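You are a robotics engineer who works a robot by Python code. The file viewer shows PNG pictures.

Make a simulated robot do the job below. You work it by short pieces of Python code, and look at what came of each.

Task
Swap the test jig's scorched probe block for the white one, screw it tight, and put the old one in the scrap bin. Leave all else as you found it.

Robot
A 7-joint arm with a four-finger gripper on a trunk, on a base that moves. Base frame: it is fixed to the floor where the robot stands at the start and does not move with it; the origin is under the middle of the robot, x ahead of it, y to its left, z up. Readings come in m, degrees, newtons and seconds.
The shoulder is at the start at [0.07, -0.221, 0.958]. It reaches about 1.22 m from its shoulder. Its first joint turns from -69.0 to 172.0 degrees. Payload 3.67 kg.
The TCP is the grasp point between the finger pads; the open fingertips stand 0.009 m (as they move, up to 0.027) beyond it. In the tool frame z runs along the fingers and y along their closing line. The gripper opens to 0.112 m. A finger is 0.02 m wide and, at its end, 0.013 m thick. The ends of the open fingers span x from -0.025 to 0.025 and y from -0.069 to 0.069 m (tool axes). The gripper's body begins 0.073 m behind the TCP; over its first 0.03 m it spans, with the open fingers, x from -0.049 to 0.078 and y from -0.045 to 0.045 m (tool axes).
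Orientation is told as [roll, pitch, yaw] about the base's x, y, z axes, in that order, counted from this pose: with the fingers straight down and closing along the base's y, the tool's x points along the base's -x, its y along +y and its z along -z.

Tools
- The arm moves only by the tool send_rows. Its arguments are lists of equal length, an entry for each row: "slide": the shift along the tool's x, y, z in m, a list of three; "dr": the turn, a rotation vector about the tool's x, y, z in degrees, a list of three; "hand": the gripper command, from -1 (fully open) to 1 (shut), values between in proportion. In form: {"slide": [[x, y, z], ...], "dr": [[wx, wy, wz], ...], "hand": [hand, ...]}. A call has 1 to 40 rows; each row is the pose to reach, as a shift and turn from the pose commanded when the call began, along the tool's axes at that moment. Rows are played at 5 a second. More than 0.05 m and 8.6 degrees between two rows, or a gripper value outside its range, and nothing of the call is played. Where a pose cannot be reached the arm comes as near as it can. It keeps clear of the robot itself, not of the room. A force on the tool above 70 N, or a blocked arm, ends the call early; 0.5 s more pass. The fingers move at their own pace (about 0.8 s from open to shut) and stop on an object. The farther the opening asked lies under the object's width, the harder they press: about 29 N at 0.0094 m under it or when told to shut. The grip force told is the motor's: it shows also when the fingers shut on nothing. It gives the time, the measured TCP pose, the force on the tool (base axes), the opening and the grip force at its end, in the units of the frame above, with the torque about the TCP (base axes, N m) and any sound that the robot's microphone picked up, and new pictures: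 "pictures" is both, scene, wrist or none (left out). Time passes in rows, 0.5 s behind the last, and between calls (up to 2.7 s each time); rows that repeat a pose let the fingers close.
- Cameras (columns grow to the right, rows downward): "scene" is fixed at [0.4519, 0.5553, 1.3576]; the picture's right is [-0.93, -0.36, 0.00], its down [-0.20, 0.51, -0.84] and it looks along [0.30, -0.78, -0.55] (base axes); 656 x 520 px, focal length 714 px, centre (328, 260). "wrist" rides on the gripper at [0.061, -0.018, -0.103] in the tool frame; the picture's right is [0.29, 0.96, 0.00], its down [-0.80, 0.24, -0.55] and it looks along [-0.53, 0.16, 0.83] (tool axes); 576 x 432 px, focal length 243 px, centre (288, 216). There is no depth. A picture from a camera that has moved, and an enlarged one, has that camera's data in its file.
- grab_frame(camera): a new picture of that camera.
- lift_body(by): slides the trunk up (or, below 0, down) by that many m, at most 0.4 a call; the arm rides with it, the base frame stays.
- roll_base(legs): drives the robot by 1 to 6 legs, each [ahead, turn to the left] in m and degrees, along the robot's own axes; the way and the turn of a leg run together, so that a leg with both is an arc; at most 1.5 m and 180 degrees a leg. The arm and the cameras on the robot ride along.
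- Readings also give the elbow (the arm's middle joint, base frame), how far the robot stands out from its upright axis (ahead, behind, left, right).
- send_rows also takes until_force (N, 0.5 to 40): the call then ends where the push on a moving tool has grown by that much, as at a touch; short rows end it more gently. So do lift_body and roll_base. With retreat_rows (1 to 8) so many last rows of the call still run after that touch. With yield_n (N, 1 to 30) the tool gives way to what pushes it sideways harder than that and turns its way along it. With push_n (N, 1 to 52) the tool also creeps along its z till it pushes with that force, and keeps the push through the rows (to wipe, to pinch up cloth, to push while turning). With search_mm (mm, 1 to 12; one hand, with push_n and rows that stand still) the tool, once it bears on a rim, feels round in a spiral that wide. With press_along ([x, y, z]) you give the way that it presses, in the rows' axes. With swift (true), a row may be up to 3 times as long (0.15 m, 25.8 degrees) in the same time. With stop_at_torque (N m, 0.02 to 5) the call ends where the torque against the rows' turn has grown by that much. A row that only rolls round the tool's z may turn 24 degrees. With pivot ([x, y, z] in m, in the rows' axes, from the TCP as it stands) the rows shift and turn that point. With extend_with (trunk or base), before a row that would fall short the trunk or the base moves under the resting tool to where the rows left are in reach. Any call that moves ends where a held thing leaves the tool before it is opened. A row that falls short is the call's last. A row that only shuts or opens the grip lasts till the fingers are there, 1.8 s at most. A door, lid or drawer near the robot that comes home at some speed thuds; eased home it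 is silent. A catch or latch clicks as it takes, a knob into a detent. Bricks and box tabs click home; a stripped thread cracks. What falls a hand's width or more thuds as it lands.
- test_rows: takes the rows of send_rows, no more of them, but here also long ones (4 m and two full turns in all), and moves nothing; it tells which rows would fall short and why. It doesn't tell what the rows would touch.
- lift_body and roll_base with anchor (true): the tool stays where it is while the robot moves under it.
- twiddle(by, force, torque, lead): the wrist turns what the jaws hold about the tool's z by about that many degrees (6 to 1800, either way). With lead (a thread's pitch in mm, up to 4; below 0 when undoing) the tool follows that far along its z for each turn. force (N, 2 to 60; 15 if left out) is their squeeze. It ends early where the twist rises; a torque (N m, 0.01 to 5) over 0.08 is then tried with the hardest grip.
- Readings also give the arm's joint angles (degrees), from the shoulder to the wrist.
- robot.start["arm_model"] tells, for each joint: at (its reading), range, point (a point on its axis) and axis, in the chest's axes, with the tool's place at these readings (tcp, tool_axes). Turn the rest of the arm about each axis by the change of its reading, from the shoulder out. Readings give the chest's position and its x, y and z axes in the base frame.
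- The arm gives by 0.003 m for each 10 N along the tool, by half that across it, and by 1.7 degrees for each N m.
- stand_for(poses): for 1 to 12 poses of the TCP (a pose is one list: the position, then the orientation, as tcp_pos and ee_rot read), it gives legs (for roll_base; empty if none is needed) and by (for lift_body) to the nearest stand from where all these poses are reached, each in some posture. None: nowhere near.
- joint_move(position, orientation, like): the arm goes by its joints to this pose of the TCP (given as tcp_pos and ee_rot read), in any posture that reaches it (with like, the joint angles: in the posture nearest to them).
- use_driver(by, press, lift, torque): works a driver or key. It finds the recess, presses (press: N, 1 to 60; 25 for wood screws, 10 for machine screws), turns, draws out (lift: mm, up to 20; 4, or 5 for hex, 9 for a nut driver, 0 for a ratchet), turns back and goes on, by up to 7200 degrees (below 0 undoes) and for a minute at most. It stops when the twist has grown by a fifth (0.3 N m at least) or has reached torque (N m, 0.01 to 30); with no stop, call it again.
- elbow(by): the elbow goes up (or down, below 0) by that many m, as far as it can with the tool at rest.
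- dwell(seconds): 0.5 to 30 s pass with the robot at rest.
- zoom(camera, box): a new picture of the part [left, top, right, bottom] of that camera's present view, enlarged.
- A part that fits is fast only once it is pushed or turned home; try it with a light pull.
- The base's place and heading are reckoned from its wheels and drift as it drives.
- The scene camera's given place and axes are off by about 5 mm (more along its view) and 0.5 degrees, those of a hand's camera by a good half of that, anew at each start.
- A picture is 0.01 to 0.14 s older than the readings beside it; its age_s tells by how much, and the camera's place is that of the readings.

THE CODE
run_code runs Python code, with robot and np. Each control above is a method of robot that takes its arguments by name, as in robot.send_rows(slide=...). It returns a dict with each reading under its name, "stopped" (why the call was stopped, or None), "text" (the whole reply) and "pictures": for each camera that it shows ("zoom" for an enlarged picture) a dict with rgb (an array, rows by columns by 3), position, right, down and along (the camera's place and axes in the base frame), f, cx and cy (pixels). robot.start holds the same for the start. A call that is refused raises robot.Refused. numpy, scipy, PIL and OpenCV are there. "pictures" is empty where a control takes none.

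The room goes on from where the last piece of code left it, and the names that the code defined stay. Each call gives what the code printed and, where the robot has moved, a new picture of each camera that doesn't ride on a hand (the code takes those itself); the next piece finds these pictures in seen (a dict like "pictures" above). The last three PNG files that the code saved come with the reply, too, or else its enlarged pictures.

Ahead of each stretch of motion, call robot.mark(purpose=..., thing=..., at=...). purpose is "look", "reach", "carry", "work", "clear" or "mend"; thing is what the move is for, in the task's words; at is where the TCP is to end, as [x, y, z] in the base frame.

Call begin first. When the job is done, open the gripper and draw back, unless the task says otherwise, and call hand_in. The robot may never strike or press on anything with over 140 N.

Request:
begin()

```text
The code runs in /workdir/runs/start0.
time_s: 0.0
tcp_pos: [0.5043, 0.1847, 1.0294]
ee_rot: [0.0, 0.0, 0.0]
ft_force: [0.2, -0.4, -0.2]
wrist_torque: [-0.02, 0.02, -0.01]
opening: 0.1119
grip_force: 0.1
joint angles: [167.7, -7.0, 44.6, 105.5, -4.3, -61.0, 47.0]
elbow: [0.2038, -0.1317, 1.4541]
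trunk travel left (down, up): [-0.406, 0.434]
robot x, y, heading: [-0.0025, -0.0009, -0.1]
stands out: [0.572, 0.28, 0.3, 0.3]
chest position: [0.0005, -0.0002, 0.958]
chest axes: [[1.0, 0.0, -0.0001], [0.0, 1.0, 0.0001], [0.0001, -0.0001, 1.0]]
at 0 s; pictures: scene
```

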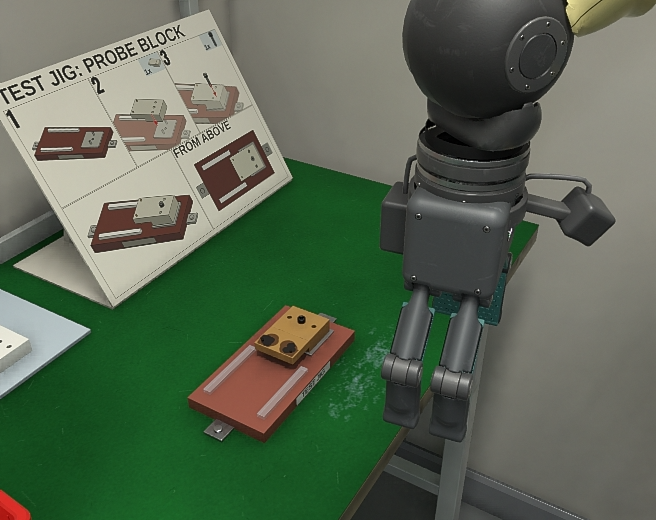

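```python
from PIL import Image
print(robot.start.keys())
print(robot.start['arm_model'])
def save(p,name,scale=1):
    im=Image.fromarray(np.asarray(p['rgb']).astype(np.uint8))
    if scale!=1: im=im.resize((int(im.width*scale),int(im.height*scale)),Image.LANCZOS)
    im.save(name)
w=robot.grab_frame(camera='wrist')
print(w['text'])
W0=w['pictures']['wrist']
print({k:v for k,v in W0.items() if k!='rgb'})
save(W0,'w.png',2)
z=robot.zoom(camera='scene',box=[0,0,300,310]); save(z['pictures']['zoom'],'z1.png')
z=robot.zoom(camera='scene',box=[180,280,380,450]); save(z['pictures']['zoom'],'z2.png')
print({k:v for k,v in z['pictures']['zoom'].items() if k!='rgb'}, z['pictures']['zoom']['rgb'].shape)
```

```text
dict_keys(['stopped', 'text', 'time_s', 'tcp_pos', 'ee_rot', 'ft_force', 'wrist_torque', 'opening', 'grip_force', 'joint angles', 'elbow', 'trunk travel left (down, up)', 'robot x, y, heading', 'stands out', 'chest position', 'chest axes', 'pictures', 'arm_model'])
{'at': [167.72, -6.98, 44.64, 105.49, -4.25, -60.95, 46.99], 'range': [[-66.0, 170.0], [-23.0, 147.0], [-147.0, 147.0], [2.0, 144.0], [-164.0, 164.0], [-115.0, 115.0], [-172.0, 172.0]], 'point': [[0.0699, -0.1361, 0.0001], [0.0699, -0.2214, 0.0001], [0.1028, -0.2024, 0.1514], [0.2044, -0.1326, 0.4959], [0.31, -0.0233, 0.4532], [0.5046, 0.1855, 0.2948], [0.5046, 0.1855, 0.2398]], 'axis': [[0.0, -1.0, 0.0001], [0.9771, 0.0, -0.2126], [0.211, 0.1217, 0.9699], [-0.705, 0.7063, 0.0648], [0.5962, 0.6396, -0.4853], [0.7315, -0.6818, 0.0001], [0.0002, 0.0001, -1.0]], 'slides': [False, False, False, False, False, False, False], 'tcp': [0.5046, 0.1855, 0.0733], 'tool_axes': [[-1.0, -0.0005, -0.0002], [-0.0005, 1.0, 0.0001], [0.0002, 0.0001, -1.0]]}
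taken
{'position': array([0.4441, 0.1677, 1.1347]), 'right': array([-2.898e-01,  9.571e-01,  4.000e-04]), 'down': array([0.7963, 0.2409, 0.5549]), 'along': array([ 0.5309,  0.161 , -0.832 ]), 'f': 242.6, 'cx': 288.0, 'cy': 216.0, 'age_s': 0.08}
{'position': array([0.4519, 0.5553, 1.3576]), 'right': array([-0.9324, -0.3615,  0.    ]), 'down': array([-0.1975,  0.5094, -0.8376]), 'along': array([ 0.3028, -0.7809, -0.5464]), 'f': 2185.1, 'cx': 474.8, 'cy': -61.2, 'age_s': 0.074} (520, 656, 3)
at 0 s; pictures: w.png, z1.png, z2.png
```

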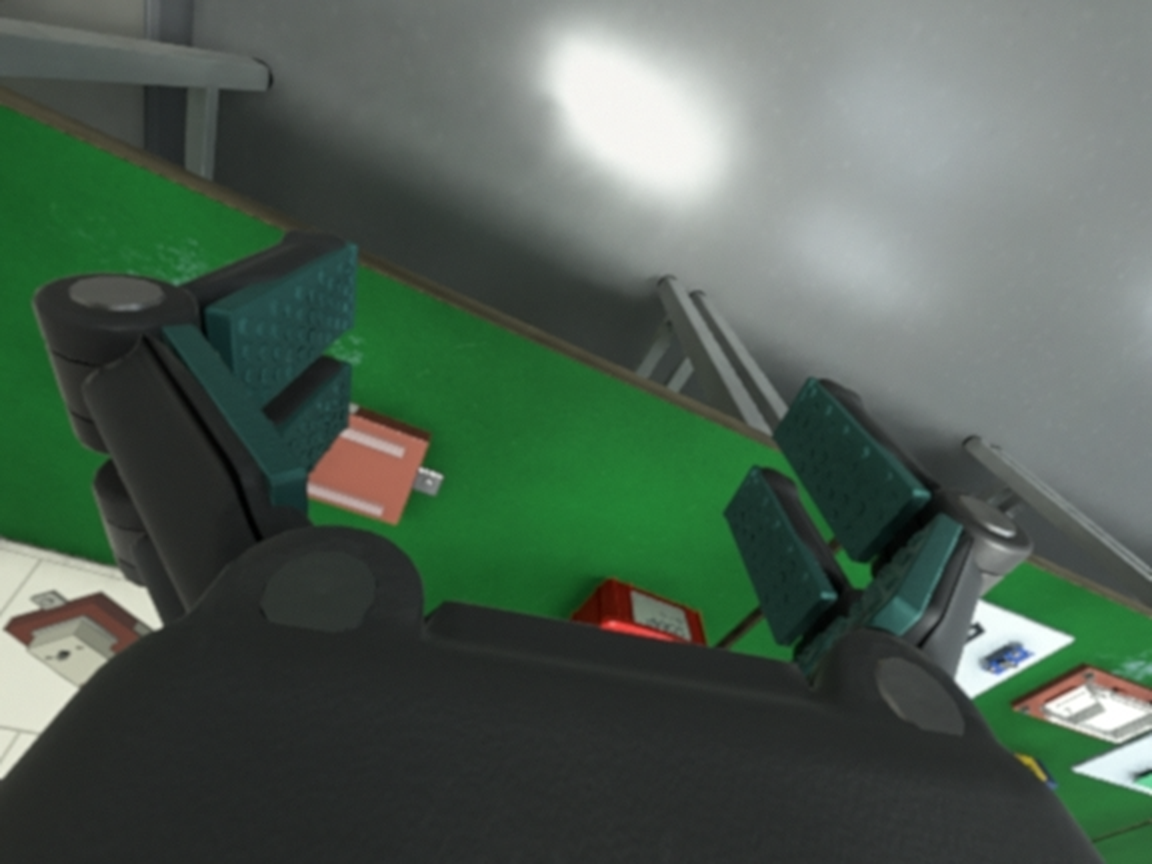

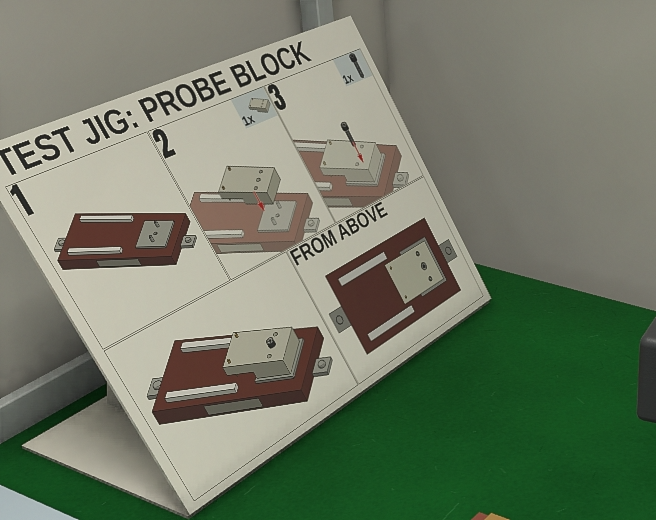

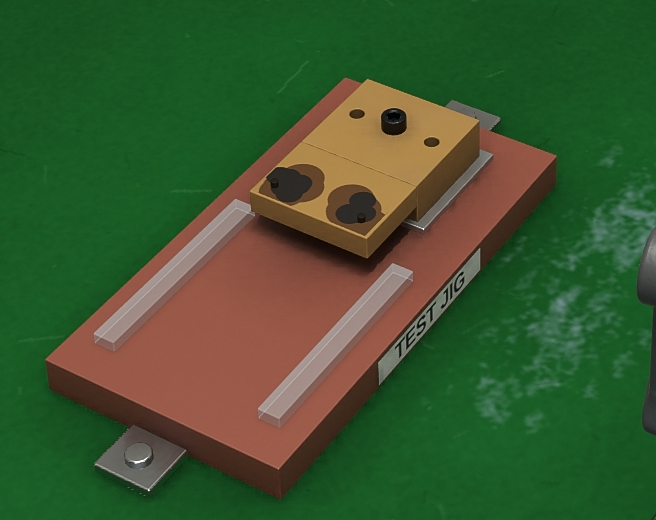

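```python
def zs(cam,box,name=None,scale=1):
    z=robot.zoom(camera=cam,box=[int(b) for b in box]); p=z['pictures']['zoom']
    if name: save(p,name,scale)
    return p
S0=robot.start['pictures']['scene']
zs('scene',[20,80,140,180],'z1.png',1.5)
zs('scene',[130,20,280,220],'z2.png',1.5)
zs('scene',[0,270,200,520],'z3.png',1.5)
```

```text
at 0 s; pictures: z1.png, z2.png, z3.png
```

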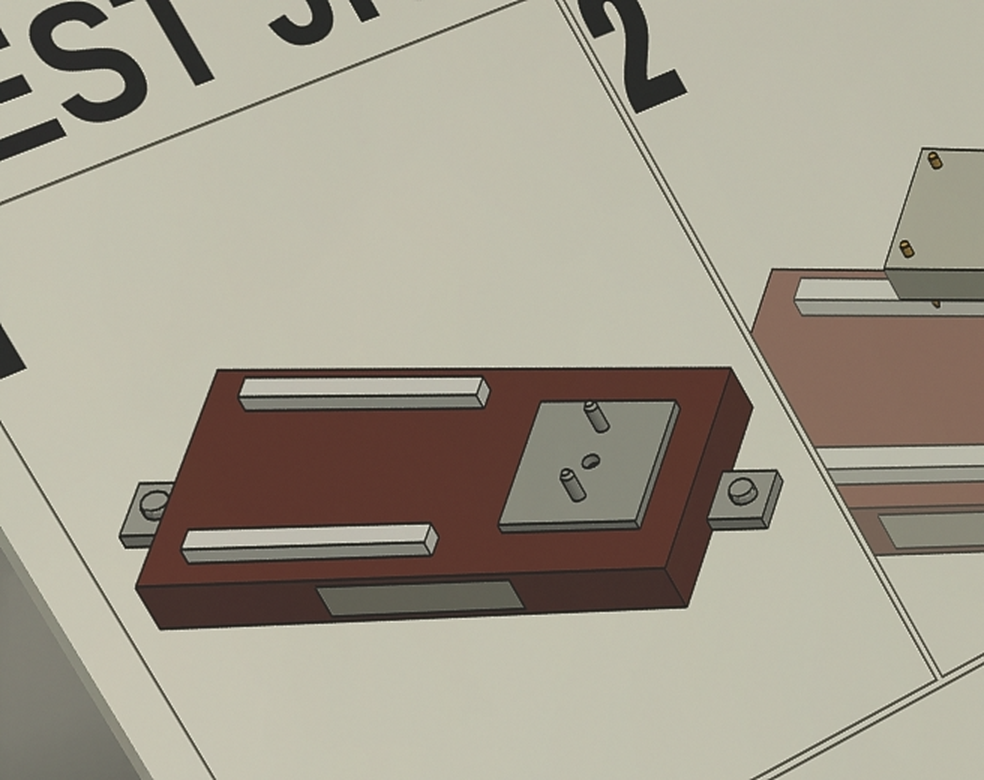

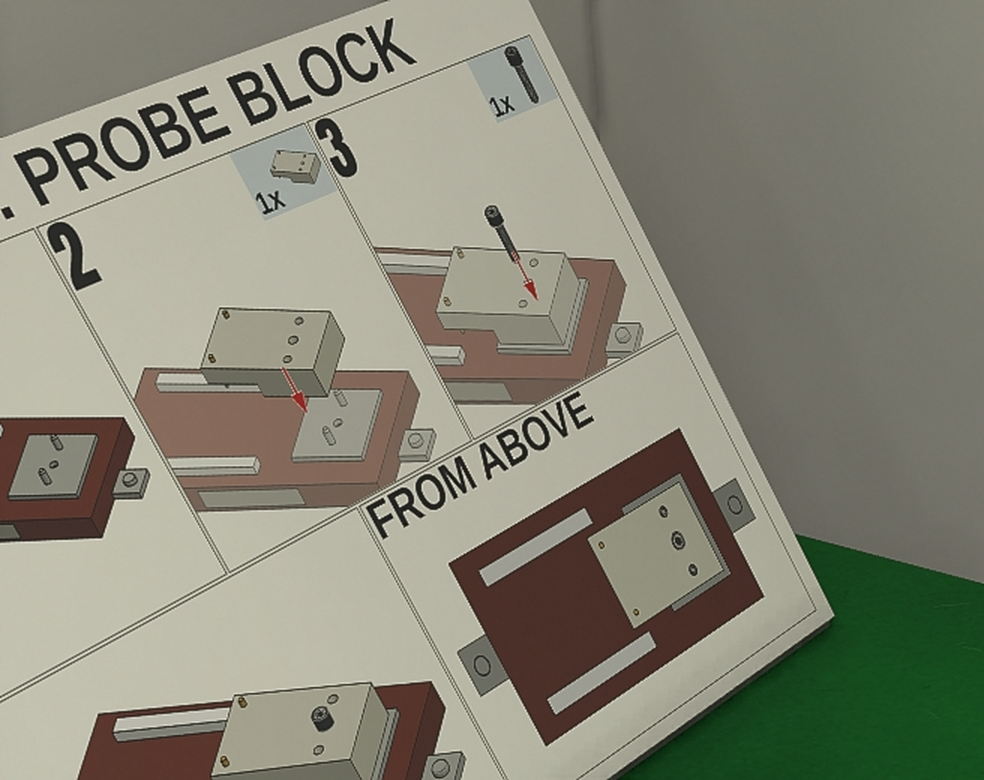

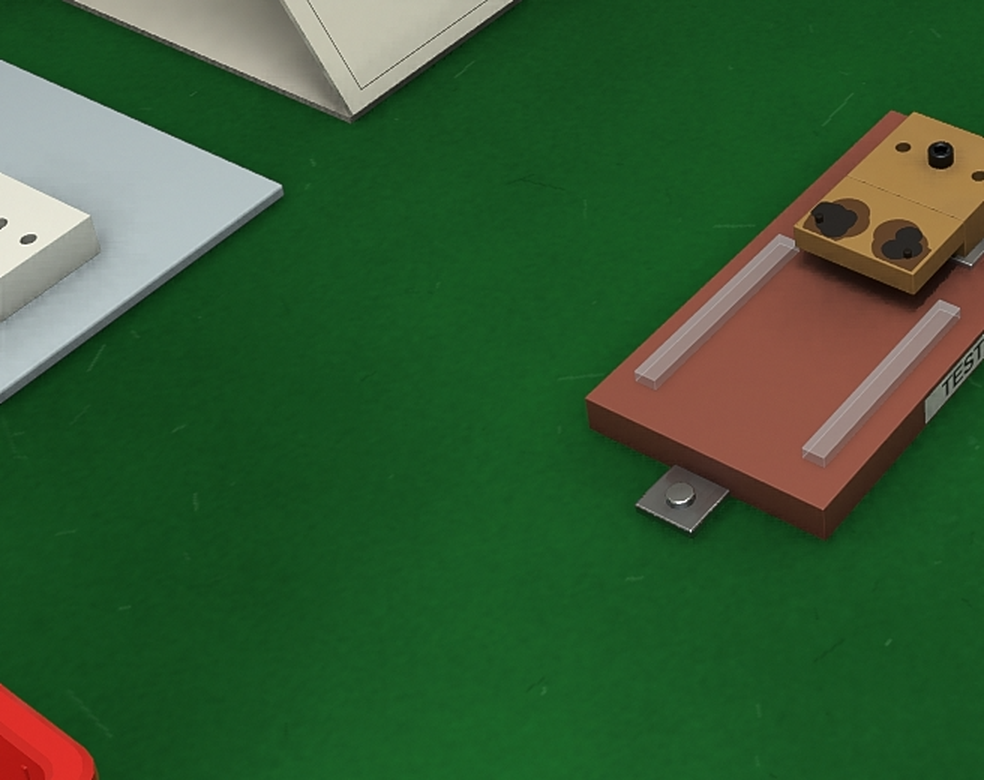

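```python
Zb=zs('scene',[245,290,345,375],'z1.png',1.5)
zs('scene',[380,200,560,360],'z2.png',1.5)
zs('wrist',[270,250,576,432],'z3.png',1.5)
```

```text
at 0 s; pictures: z1.png, z2.png, z3.png
```

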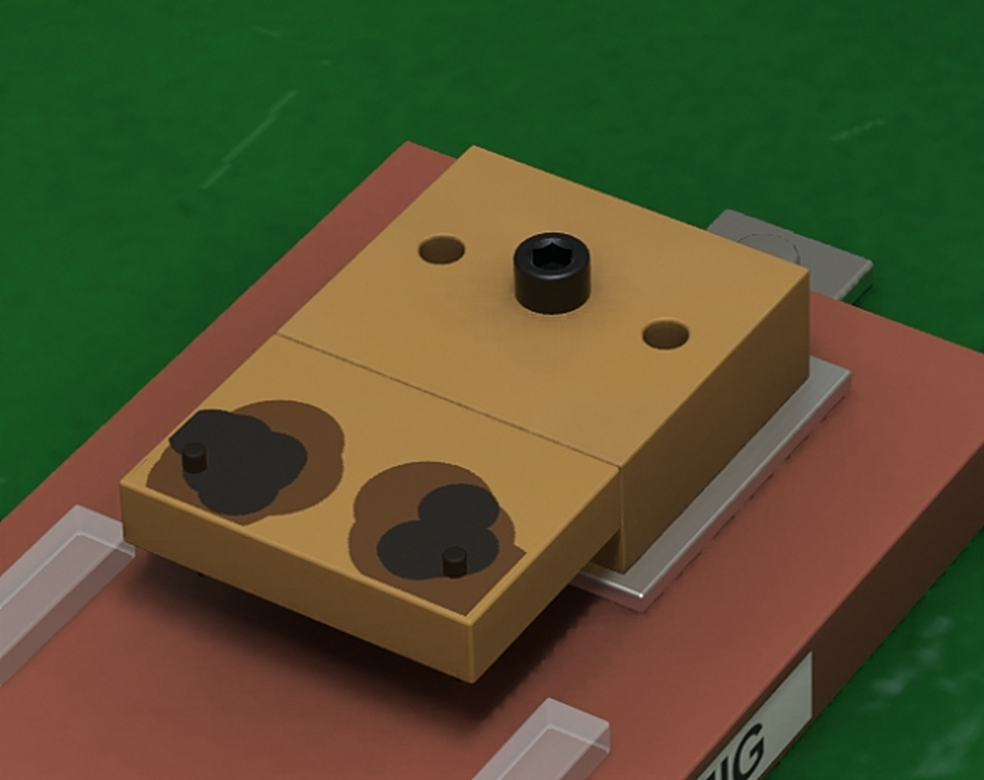

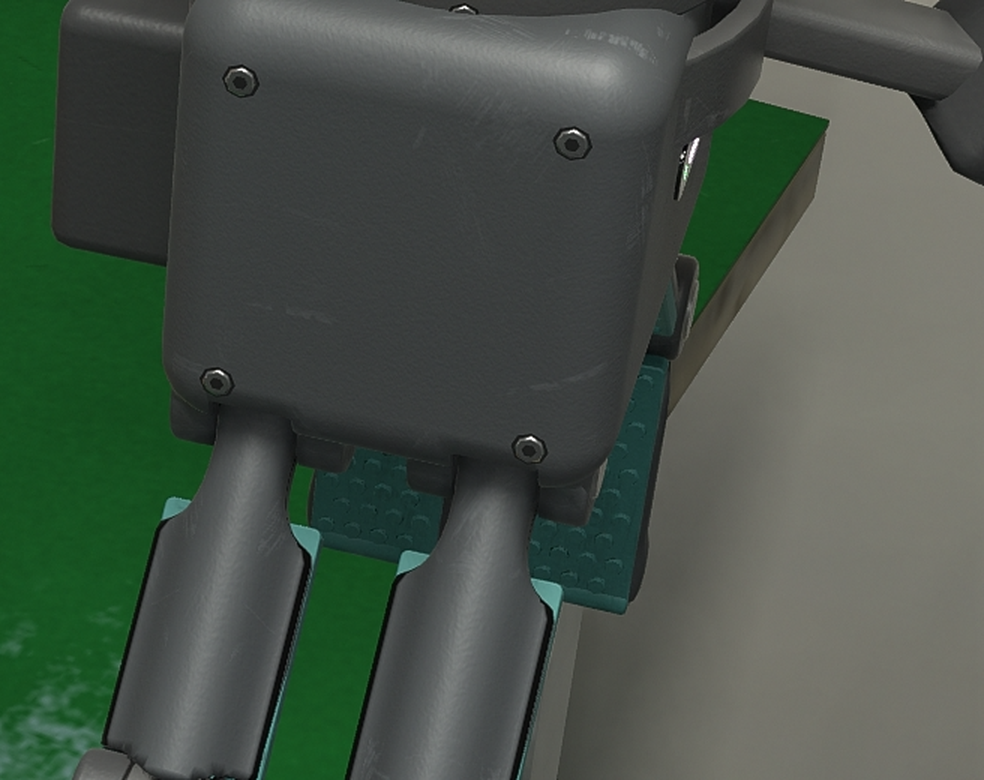

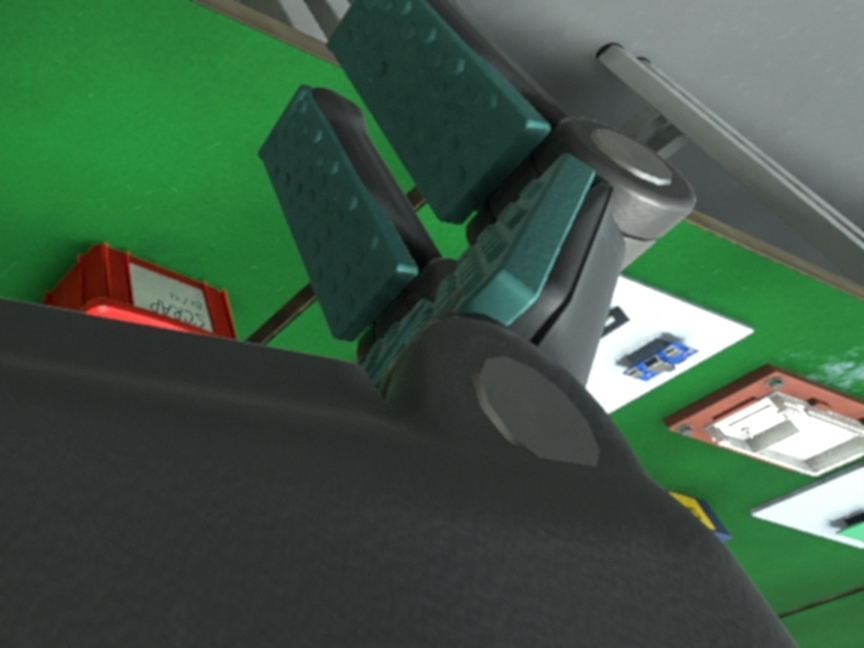

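```python
from scipy.spatial.transform import Rotation as Rot
np.set_printoptions(precision=4,suppress=True)
def ray(p,u,v):
    d=p['along']+p['right']*(u-p['cx'])/p['f']+p['down']*(v-p['cy'])/p['f']
    return np.array(p['position']),d/np.linalg.norm(d)
def onz(p,u,v,z):
    o,d=ray(p,u,v); return o+d*(z-o[2])/d[2]
def proj(p,X):
    d=np.array(X)-p['position']; a=d@p['along']
    return np.array([p['cx']+p['f']*(d@p['right'])/a,p['cy']+p['f']*(d@p['down'])/a])
def tri(*obs):
    A=np.zeros((3,3));b=np.zeros(3);rs=[ray(*o) for o in obs]
    for o,d in rs:
        M=np.eye(3)-np.outer(d,d);A+=M;b+=M@o
    X=np.linalg.solve(A,b)
    return X,[float(np.linalg.norm(np.cross(X-o,d))) for o,d in rs]
Zw=zs('wrist',[140,185,240,275],'z1.png',1.5)
Zj=zs('scene',[180,280,380,450],'z2.png',1.5)
print(tri((S0,219,429),(W0,214,240.5)))
```

```text
(array([0.7349, 0.1221, 0.8191]), [0.005011319475844893, 0.005011319475844975])
at 0 s; pictures: z1.png, z2.png
```

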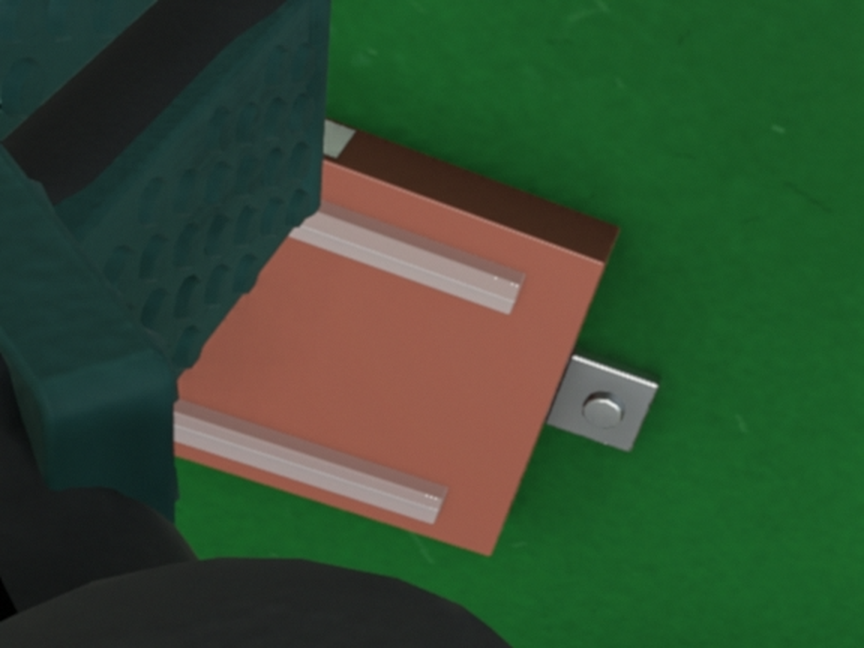

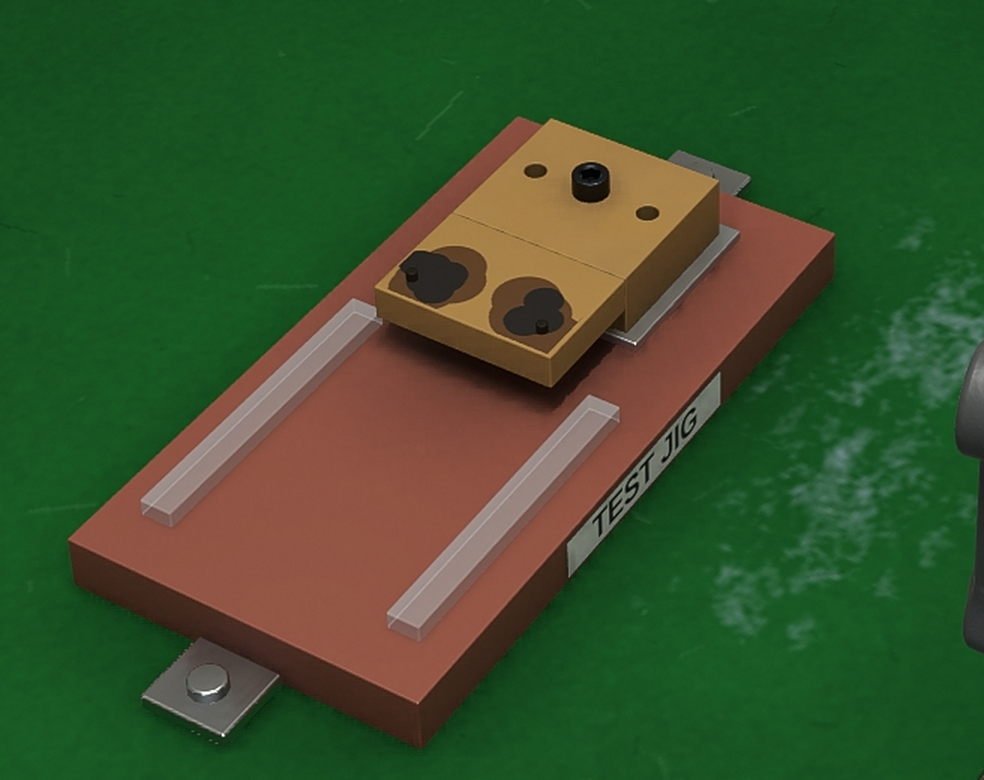

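```python
s=1.5
for a,b in [((603,262),(420,705)),((492,555),(68,540)),((619,229),(421,747)),((603,411),(208,679)),((659,382),(223,735)),((631,449),(142,697))]:
    print(tri((Zw,a[0]/s,a[1]/s),(Zj,b[0]/s,b[1]/s)))
zt=0.815
print('jig',[onz(Zj,u/s,v/s,zt+0.016) for u,v in [(420,705),(68,540),(519,117),(835,234)]])
print('block',[onz(Zb,u/s,v/s,zt+0.04) for u,v in [(472,146),(809,270),(472,624),(121,483),(552,255)]])
print('white',onz(S0,29,340,zt+0.022),'tray',onz(S0,90,330,zt),'bin',onz(S0,28,515,zt+0.06), onz(W0,305,290,zt),onz(W0,350,307,zt))
print('card',onz(S0,113,307,zt),onz(S0,292,181,zt),onz(S0,14,266,zt))
print('edge',onz(S0,340,518,zt),onz(S0,538,224,zt),onz(S0,290,158,zt))
print('other',onz(W0,536,320,zt),onz(W0,545,350,zt),onz(W0,518,385,zt),onz(W0,370,313,zt))
```

```text
(array([0.6858, 0.1189, 0.8297]), [0.003923762213493539, 0.003923762213493404])
(array([0.7815, 0.1036, 0.8296]), [0.004445057759495988, 0.004445057759496015])
(array([0.686 , 0.1191, 0.8169]), [0.004069732243899986, 0.00406973224390009])
(array([0.7357, 0.1227, 0.8215]), [0.004472190302523522, 0.004472190302523641])
(array([0.7261, 0.1336, 0.8186]), [0.004727036800047093, 0.0047270368000472875])
(array([0.7482, 0.1302, 0.8186]), [0.004429146909193589, 0.004429146909193817])
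jig [array([0.6892, 0.1166, 0.831 ]), array([0.7852, 0.1003, 0.831 ]), array([ 0.755 , -0.0831,  0.831 ]), array([ 0.6595, -0.0668,  0.831 ])]
block [array([ 0.7333, -0.0563,  0.855 ]), array([ 0.6839, -0.0478,  0.855 ]), array([0.6963, 0.0284, 0.855 ]), array([0.7455, 0.0203, 0.855 ]), array([ 0.7149, -0.0391,  0.855 ])]
white [0.9975 0.0897 0.837 ] tray [0.9648 0.0282 0.815 ] bin [0.808 0.3   0.875] [0.8076 0.3132 0.815 ] [0.8313 0.4219 0.815 ]
card [ 0.9665 -0.0207  0.815 ] [ 0.8963 -0.4241  0.815 ] [ 1.149  -0.0503  0.815 ]
edge [0.5898 0.1699 0.815 ] [ 0.4935 -0.4271  0.815 ] [ 0.9358 -0.5055  0.815 ]
other [0.7543 0.8369 0.815 ] [0.8482 0.9641 0.815 ] [1.0266 1.0557 0.815 ] [0.8379 0.4721 0.815 ]
at 0 s; pictures: none, as the robot has not moved
```

```python
for yaw in (-9,81,-99):
    r=robot.stand_for(poses=[[0.715,-0.04,0.85,0,0,yaw],[0.715,-0.04,1.05,0,0,yaw],[1.03,0.11,0.83,0,0,yaw],[1.03,0.11,0.95,0,0,yaw],[1.08,0.22,1.0,0,0,yaw],[0.87,0.35,0.95,0,0,yaw]])
    print(r['text'])
print(robot.start['text'])
```

```text
legs: [[0.0, 33.7], [0.2704, 0.0], [0.0, -18.7]]
by: 0.0
legs: [[0.0, 33.7], [0.2704, 0.0], [0.0, -18.7]]
by: 0.0
legs: [[0.0, 33.7], [0.2704, 0.0], [0.0, -18.7]]
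by: 0.0
time_s: 0.0
tcp_pos: [0.5043, 0.1847, 1.0294]
ee_rot: [0.0, 0.0, 0.0]
ft_force: [0.2, -0.4, -0.2]
wrist_torque: [-0.02, 0.02, -0.01]
opening: 0.1119
grip_force: 0.1
joint angles: [167.7, -7.0, 44.6, 105.5, -4.3, -61.0, 47.0]
elbow: [0.2038, -0.1317, 1.4541]
trunk travel left (down, up): [-0.406, 0.434]
robot x, y, heading: [-0.0025, -0.0009, -0.1]
stands out: [0.572, 0.28, 0.3, 0.3]
chest position: [0.0005, -0.0002, 0.958]
chest axes: [[1.0, 0.0, -0.0001], [0.0, 1.0, 0.0001], [0.0001, -0.0001, 1.0]]
at 0 s; pictures: scene
```

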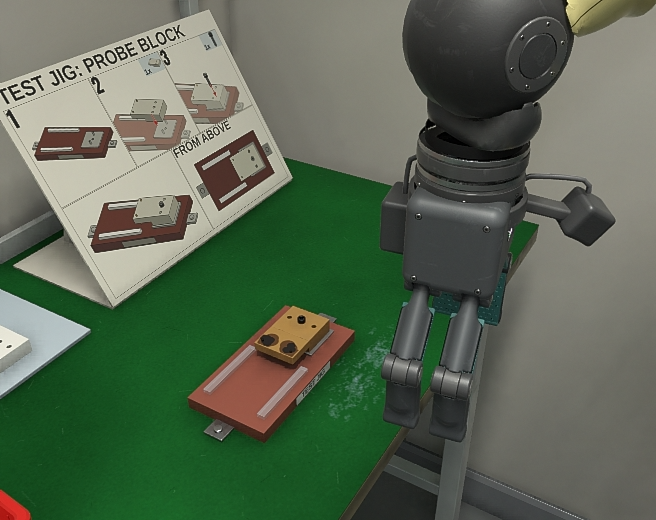

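```python
R0=np.diag([-1.,1,-1])
def RR(e): return Rot.from_euler('xyz',e,degrees=True).as_matrix()@R0
def EE(R): return Rot.from_matrix(R@R0.T).as_euler('xyz',degrees=True)
robot.mark(purpose='reach',thing='test jig',at=[0.66,0.29,1.03])
r=robot.roll_base(legs=[[0.2,10]])
print(r['text'])
last=r
W1=robot.grab_frame(camera='wrist')['pictures']['wrist']; save(W1,'w.png',2)
```

```text
time_s: 2.0
tcp_pos: [0.661, 0.2904, 1.0309]
ee_rot: [0.0, -0.1, 10.3]
ft_force: [-0.5, -0.8, -0.8]
wrist_torque: [0.0, 0.01, -0.03]
opening: 0.1119
grip_force: 0.1
joint angles: [167.7, -7.0, 44.7, 105.4, -4.2, -61.0, 47.0]
elbow: [0.4237, -0.0764, 1.4542]
trunk travel left (down, up): [-0.406, 0.434]
robot x, y, heading: [0.1968, 0.0181, 10.7]
stands out: [0.571, 0.28, 0.3, 0.3]
chest position: [0.1972, 0.0173, 0.9574]
chest axes: [[0.9839, 0.1786, 0.0001], [-0.1786, 0.9839, 0.0002], [-0.0001, -0.0002, 1.0]]
at 2 s; pictures: scene, w.png
```

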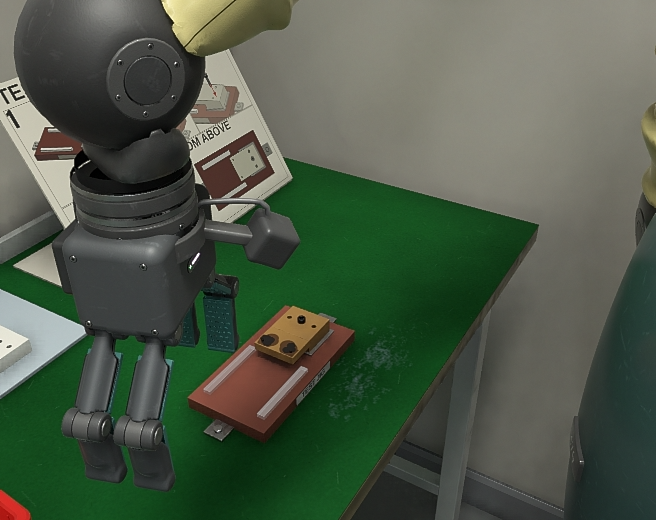

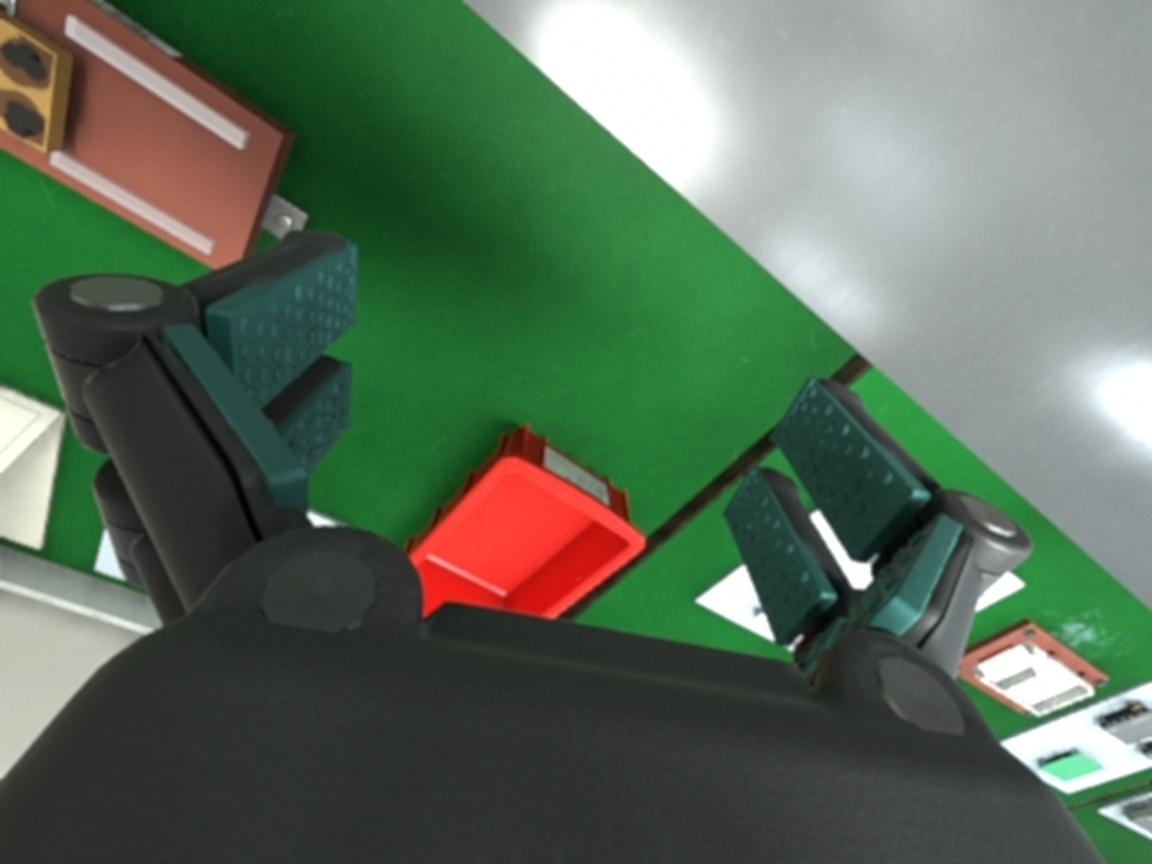

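```python
cmdP=np.array(last['tcp_pos'],float); cmdR=RR(last['ee_rot']); cmdH=-1.0
def hand_for(w): return float(np.clip(1-2*w/0.112,-1,1))
def brief(r):
    print({k:r.get(k) for k in ['time_s','tcp_pos','ee_rot','ft_force','wrist_torque','opening','grip_force','joint angles','stopped']})
    for l in r['text'].split('\n'):
        if l.split(':')[0] not in ['time_s','tcp_pos','ee_rot','ft_force','wrist_torque','opening','grip_force','joint angles','elbow','trunk travel left (down, up)','robot x, y, heading','stands out','chest position','chest axes']: print('  >',l)
def sync(r):
    global cmdP,cmdR,last
    last=r; cmdP=np.array(r['tcp_pos'],float); cmdR=RR(r['ee_rot'])
def path(wps,step=0.035,ang=7.0,ease=True,blend=0.03):
    # wps: list of (P,R,H); returns smooth list of poses
    from scipy.spatial.transform import Slerp
    from scipy.ndimage import uniform_filter1d
    Ps=[cmdP]+[np.array(w[0],float) for w in wps]; Rs=[cmdR]; Hs=[cmdH]
    for w in wps:
        Rs.append(Rs[-1] if w[1] is None else w[1]); Hs.append(Hs[-1] if w[2] is None else w[2])
    L=[max(np.linalg.norm(Ps[i+1]-Ps[i])/step,np.degrees(Rot.from_matrix(Rs[i].T@Rs[i+1]).magnitude())/ang,1e-3) for i in range(len(wps))]
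    T=np.r_[0,np.cumsum(L)]
    n=int(np.ceil(T[-1]))+(2 if ease and T[-1]>1 else 0)
    wt=np.ones(n)
    if ease and n>=4: wt[0]=wt[-1]=0.3; wt[1]=wt[-2]=0.7
    t=np.clip(np.cumsum(wt)/wt.sum()*T[-1],0,T[-1])
    sl=Slerp(T,Rot.from_matrix(Rs)); Ps=np.array(Ps)
    return [(np.array([np.interp(x,T,Ps[:,k]) for k in range(3)]),sl(x).as_matrix(),float(np.interp(x,T,Hs))) for x in t]
def rows(poses):
    return dict(slide=[(cmdR.T@(P-cmdP)).tolist() for P,R,H in poses],dr=[Rot.from_matrix(cmdR.T@R).as_rotvec(degrees=True).tolist() for P,R,H in poses],hand=[H for P,R,H in poses])
def play(poses,quiet=False,**kw):
    global cmdP,cmdR,cmdH,last
    for i in range(0,len(poses),40):
        ps=poses[i:i+40]
        r=robot.send_rows(**rows(ps),**kw); last=r
        cmdP,cmdR,cmdH=ps[-1]
        if r['stopped'] or 'push_n' in kw or 'yield_n' in kw:
            sync(r); break
    if not quiet: brief(r)
    return r
def go(*wps,step=0.035,ang=7.0,hold=0,**kw):
    ps=path(list(wps),step,ang); ps+= [ps[-1]]*hold
    return play(ps,**kw)
def wr(name='w.png',scale=2):
    p=robot.grab_frame(camera='wrist')['pictures']['wrist']
    if name: save(p,name,scale)
    return p
tgt=([0.86,0.2,1.06],RR([0,-28,0]),-1)
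print(robot.test_rows(**rows(path([tgt])))['text'])
robot.mark(purpose='look',thing='white probe block and a key for the screw',at=tgt[0])
go(tgt)
W2=wr()
```

```text
every row is in reach
{'time_s': 4.2, 'tcp_pos': [0.8605, 0.201, 1.0586], 'ee_rot': [-0.1, -27.8, 0.3], 'ft_force': [0.2, -0.8, -0.8], 'wrist_torque': [0.02, -0.01, 0.02], 'opening': 0.1119, 'grip_force': 0.1, 'joint angles': [164.5, -0.7, 35.5, 105.3, -38.7, -46.8, 66.7], 'stopped': None}
  > joints allow a turn about the tool's z of: [110.0, -260.0]
at 4 s; pictures: scene, w.png
```

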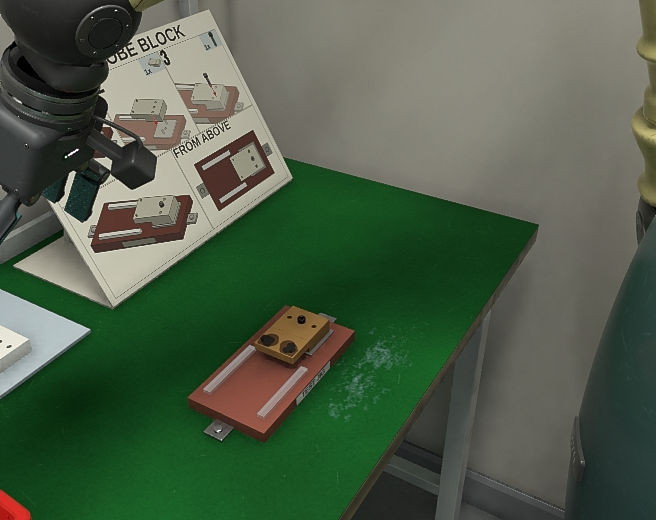

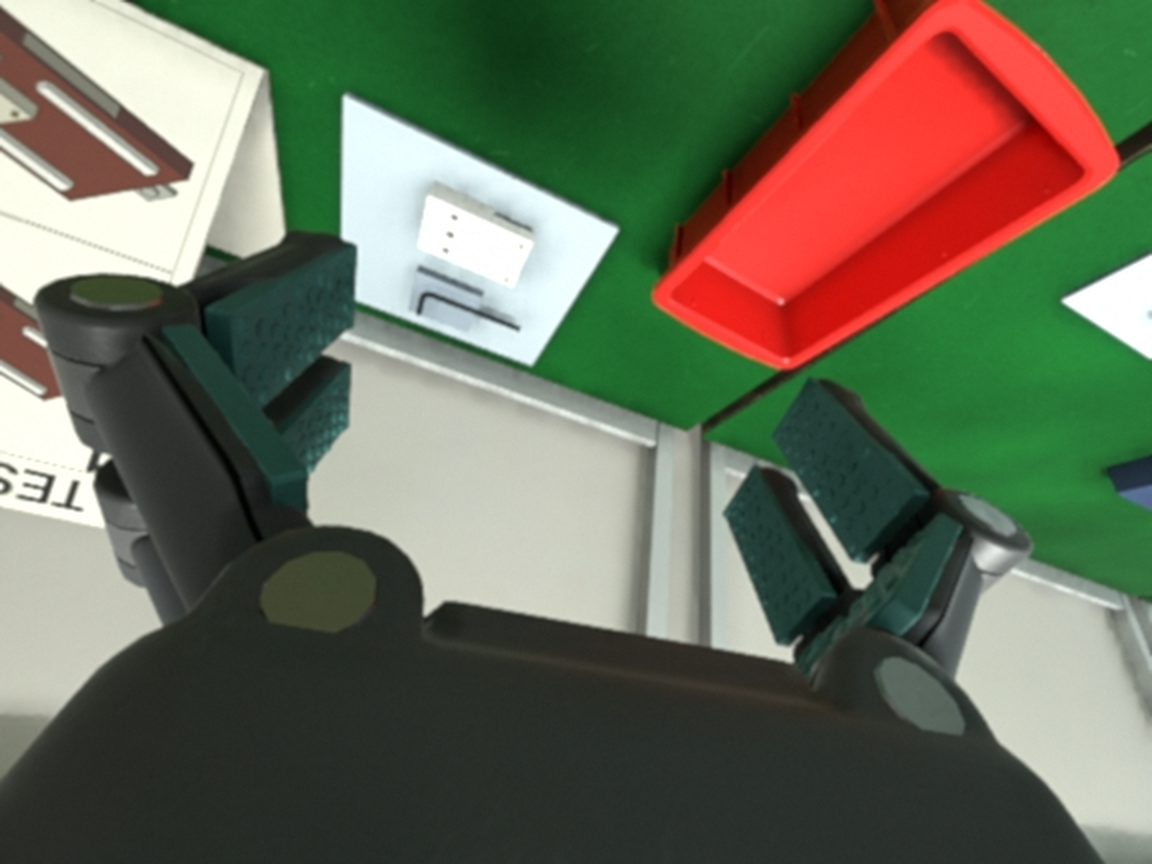

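```python
Z2=zs('wrist',[175,80,295,175],'z1.png',2)
Z2k=zs('wrist',[190,115,286,187],'z2.png',2)
```

```text
at 4 s; pictures: z1.png, z2.png
```

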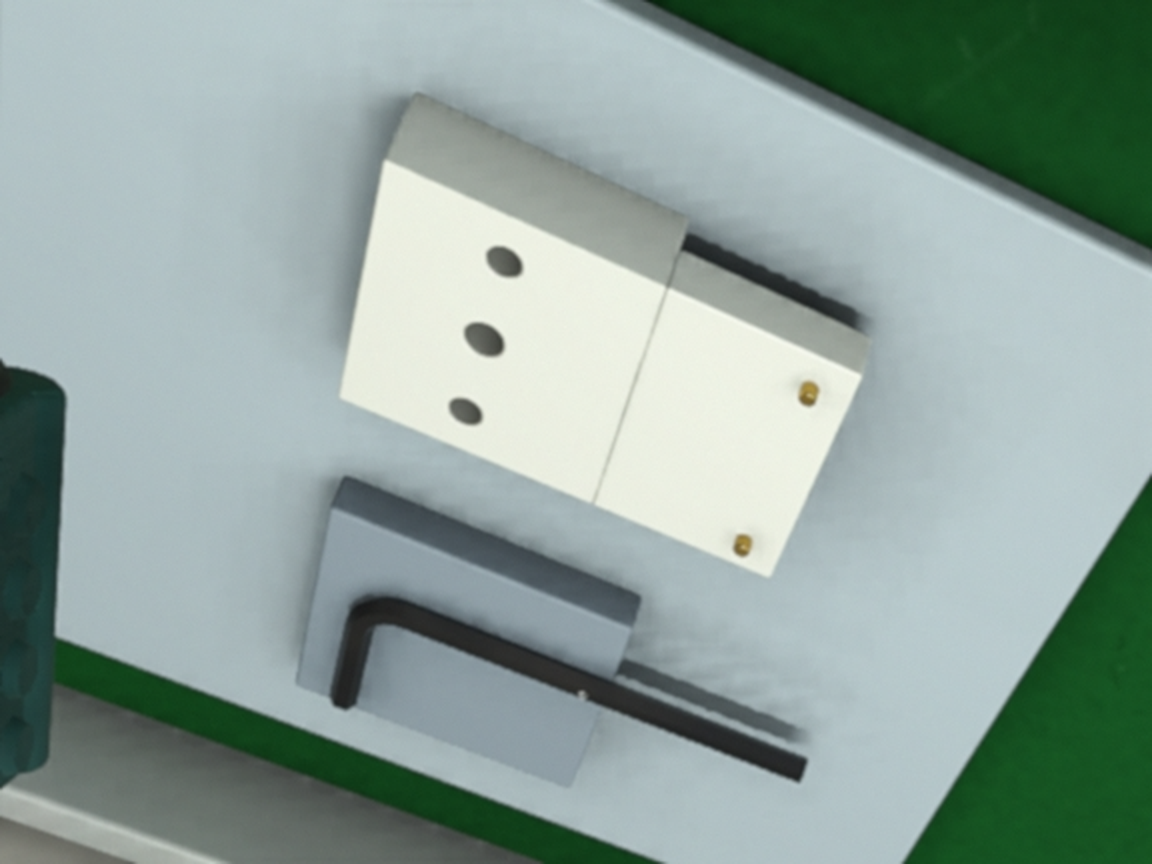

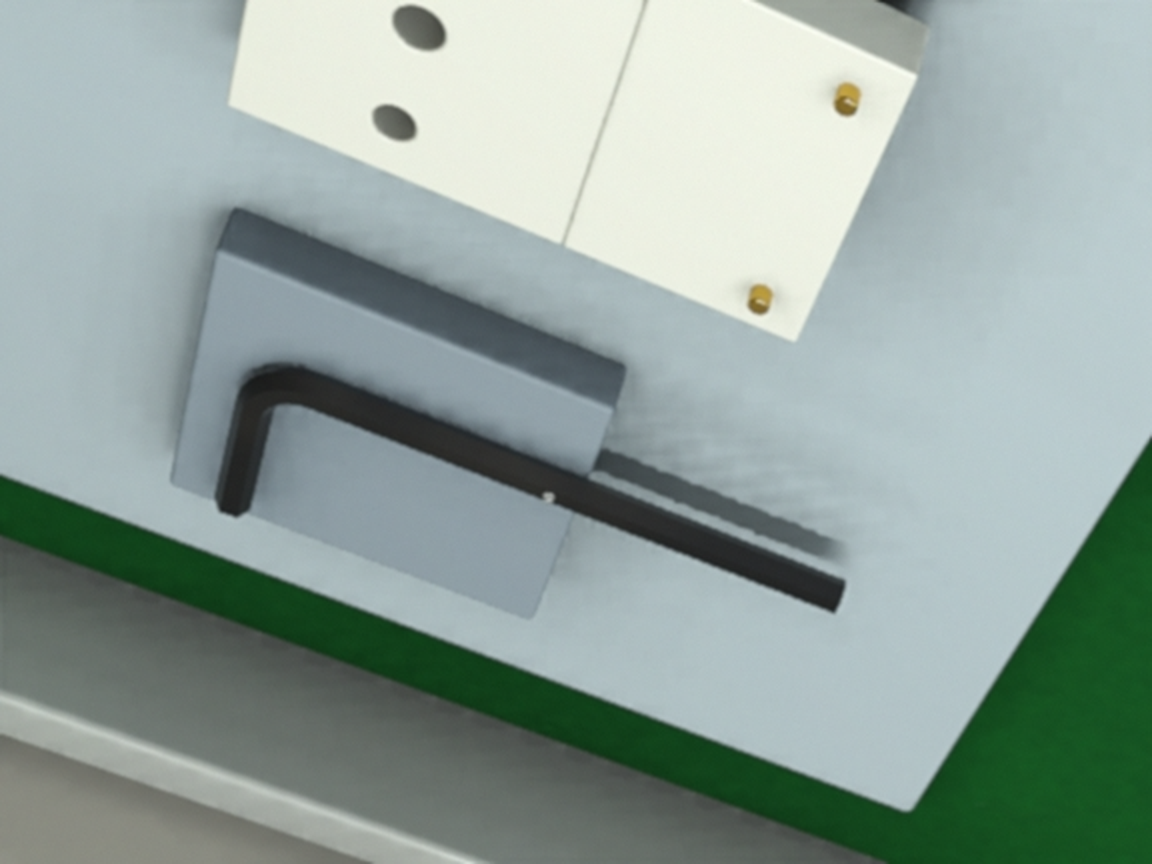

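```python
Zt=zs('scene',[0,300,110,387],'z1.png',1.5)
print('tray corner',tri((S0,90.3,329.3),(W2,343/2,97/2)))
def vert(p,bot,top,z0):
    B=onz(p,*bot,z0); o,d=ray(p,*top); t=((B-o)[:2]@d[:2])/(d[:2]@d[:2]); return B,(o+t*d)
ztr=0.820
print(vert(Z2,(418/2,92/2),(385/2,160/2),ztr)); print(vert(Z2,(688/2,217/2),(668/2,287/2),ztr))
print('rest',vert(Z2k,(235/2,208/2),(218/2,248/2),ztr),vert(Z2k,(627/2,367/2),(613/2,408/2),ztr))
print('white',[onz(Z2,u/2,v/2,0.838) for u,v in [(385,160),(340,397),(769,576),(862,374),(504,261),(484,339),(465,411)]])
print('rest',[onz(Z2k,u/2,v/2,0.830) for u,v in [(218,248),(613,408),(532,618),(171,482)]])
print('key',[onz(Z2k,u/2,v/2,0.8325) for u,v in [(840,597),(590,493),(262,370),(232,508)]])
AM=robot.start['arm_model']
def fk(q,rd=None,full=False):
    rd=rd or last
    C=np.array(rd['chest axes']).T; c=np.array(rd['chest position'])
    R=np.eye(3);t=np.zeros(3);pts=[]
    for i in range(7):
        p=np.array(AM['point'][i]);a=np.array(AM['axis'][i]);a=a/np.linalg.norm(a)
        pts.append(C@(R@p+t)+c)
        Ri=Rot.from_rotvec(a*np.radians(q[i]-AM['at'][i])).as_matrix()
        t=t+R@(p-Ri@p);R=R@Ri
    P=C@(R@np.array(AM['tcp'])+t)+c; Rt=C@R@np.array(AM['tool_axes']).T
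    return (P,Rt,pts) if full else (P,Rt)
P,Rt=fk(last['joint angles']);print(P,EE(Rt))
```

```text
tray corner (array([0.9434, 0.0513, 0.8398]), [0.0013600928519626105, 0.0013600928519623722])
(array([0.9941, 0.0992, 0.82  ]), array([0.9941, 0.099 , 0.8369]))
(array([1.0006, 0.1419, 0.82  ]), array([1.0007, 0.1425, 0.8367]))
rest (array([1.0781, 0.0868, 0.82  ]), array([1.0781, 0.0868, 0.828 ])) (array([1.0866, 0.1431, 0.82  ]), array([1.0865, 0.1429, 0.8283]))
white [array([0.9932, 0.0993, 0.838 ]), array([1.0416, 0.0918, 0.838 ]), array([1.0529, 0.1666, 0.838 ]), array([1.0043, 0.1743, 0.838 ]), array([1.0044, 0.1175, 0.838 ]), array([1.0204, 0.115 , 0.838 ]), array([1.0365, 0.1125, 0.838 ])]
rest [array([1.076 , 0.0874, 0.83  ]), array([1.0846, 0.1432, 0.83  ]), array([1.1365, 0.1352, 0.83  ]), array([1.1281, 0.0792, 0.83  ])]
key [array([1.108 , 0.1808, 0.8325]), array([1.1008, 0.1419, 0.8325]), array([1.0948, 0.0939, 0.8325]), array([1.127 , 0.0891, 0.8325])]
[0.86   0.1996 1.0601] [ -0.0817 -27.9014   0.1692]
at 4 s; pictures: z1.png
```

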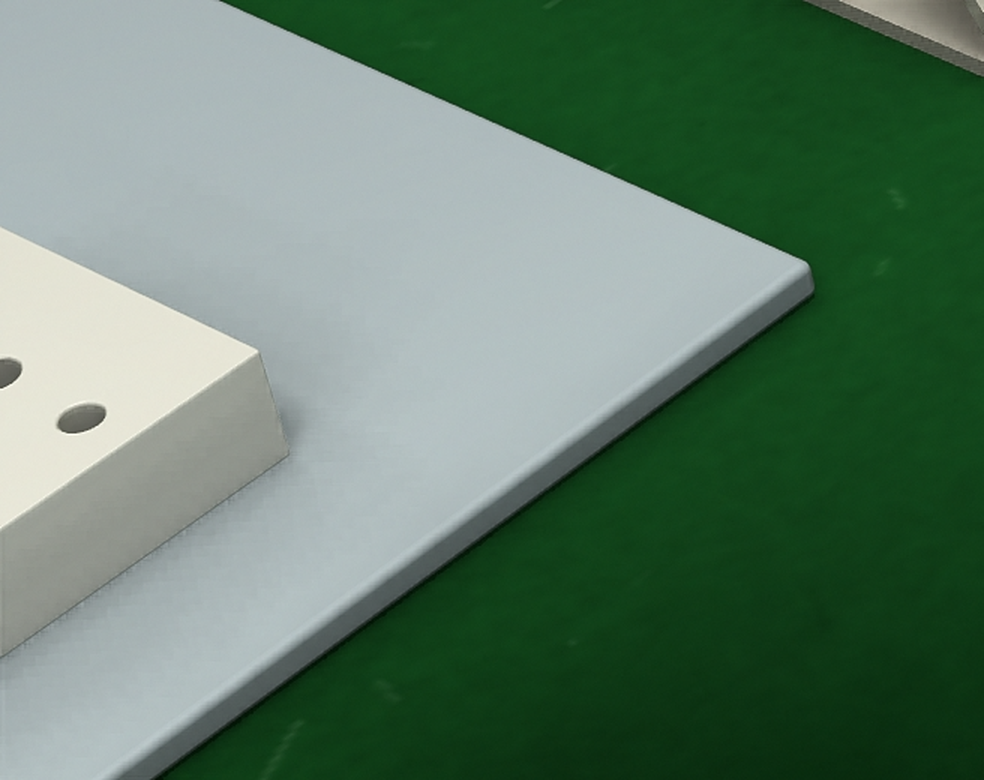

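```python
def Rkey(az,alpha):
    # az: heading of the key's long arm (bend -> free end); alpha: lean of the fingers toward the short arm
    l=np.array([np.cos(np.radians(az)),np.sin(np.radians(az)),0]); s_=np.array([l[1],-l[0],0]); n=np.array([0,0,-1.])
    a=np.radians(alpha); z=np.cos(a)*n+np.sin(a)*s_; x=-l
    return np.column_stack([x,np.cross(z,x),z])
Rk=Rkey(81,30)
Pk=np.array([1.106,0.168,0.831])
tgt=(Pk-Rk[:,2]*0.09,Rk,hand_for(0.016))
print(tgt[0],robot.test_rows(**rows(path([tgt])))['text'])
robot.mark(purpose='reach',thing='hex key',at=list(tgt[0]))
go(tgt,ang=8)
W3=wr()
```

```text
[1.0616 0.175  0.9089] every row is in reach
{'time_s': 7.1, 'tcp_pos': [1.061, 0.1752, 0.908], 'ee_rot': [-29.8, 0.0, 80.9], 'ft_force': [-0.9, 0.1, 0.1], 'wrist_torque': [-0.06, 0.0, 0.01], 'opening': 0.0157, 'grip_force': 0.0, 'joint angles': [137.1, 4.3, 35.8, 89.2, -65.8, -49.9, -7.3], 'stopped': None}
  > joints allow a turn about the tool's z of: [150.0, -170.0]
at 7 s; pictures: scene, w.png
```

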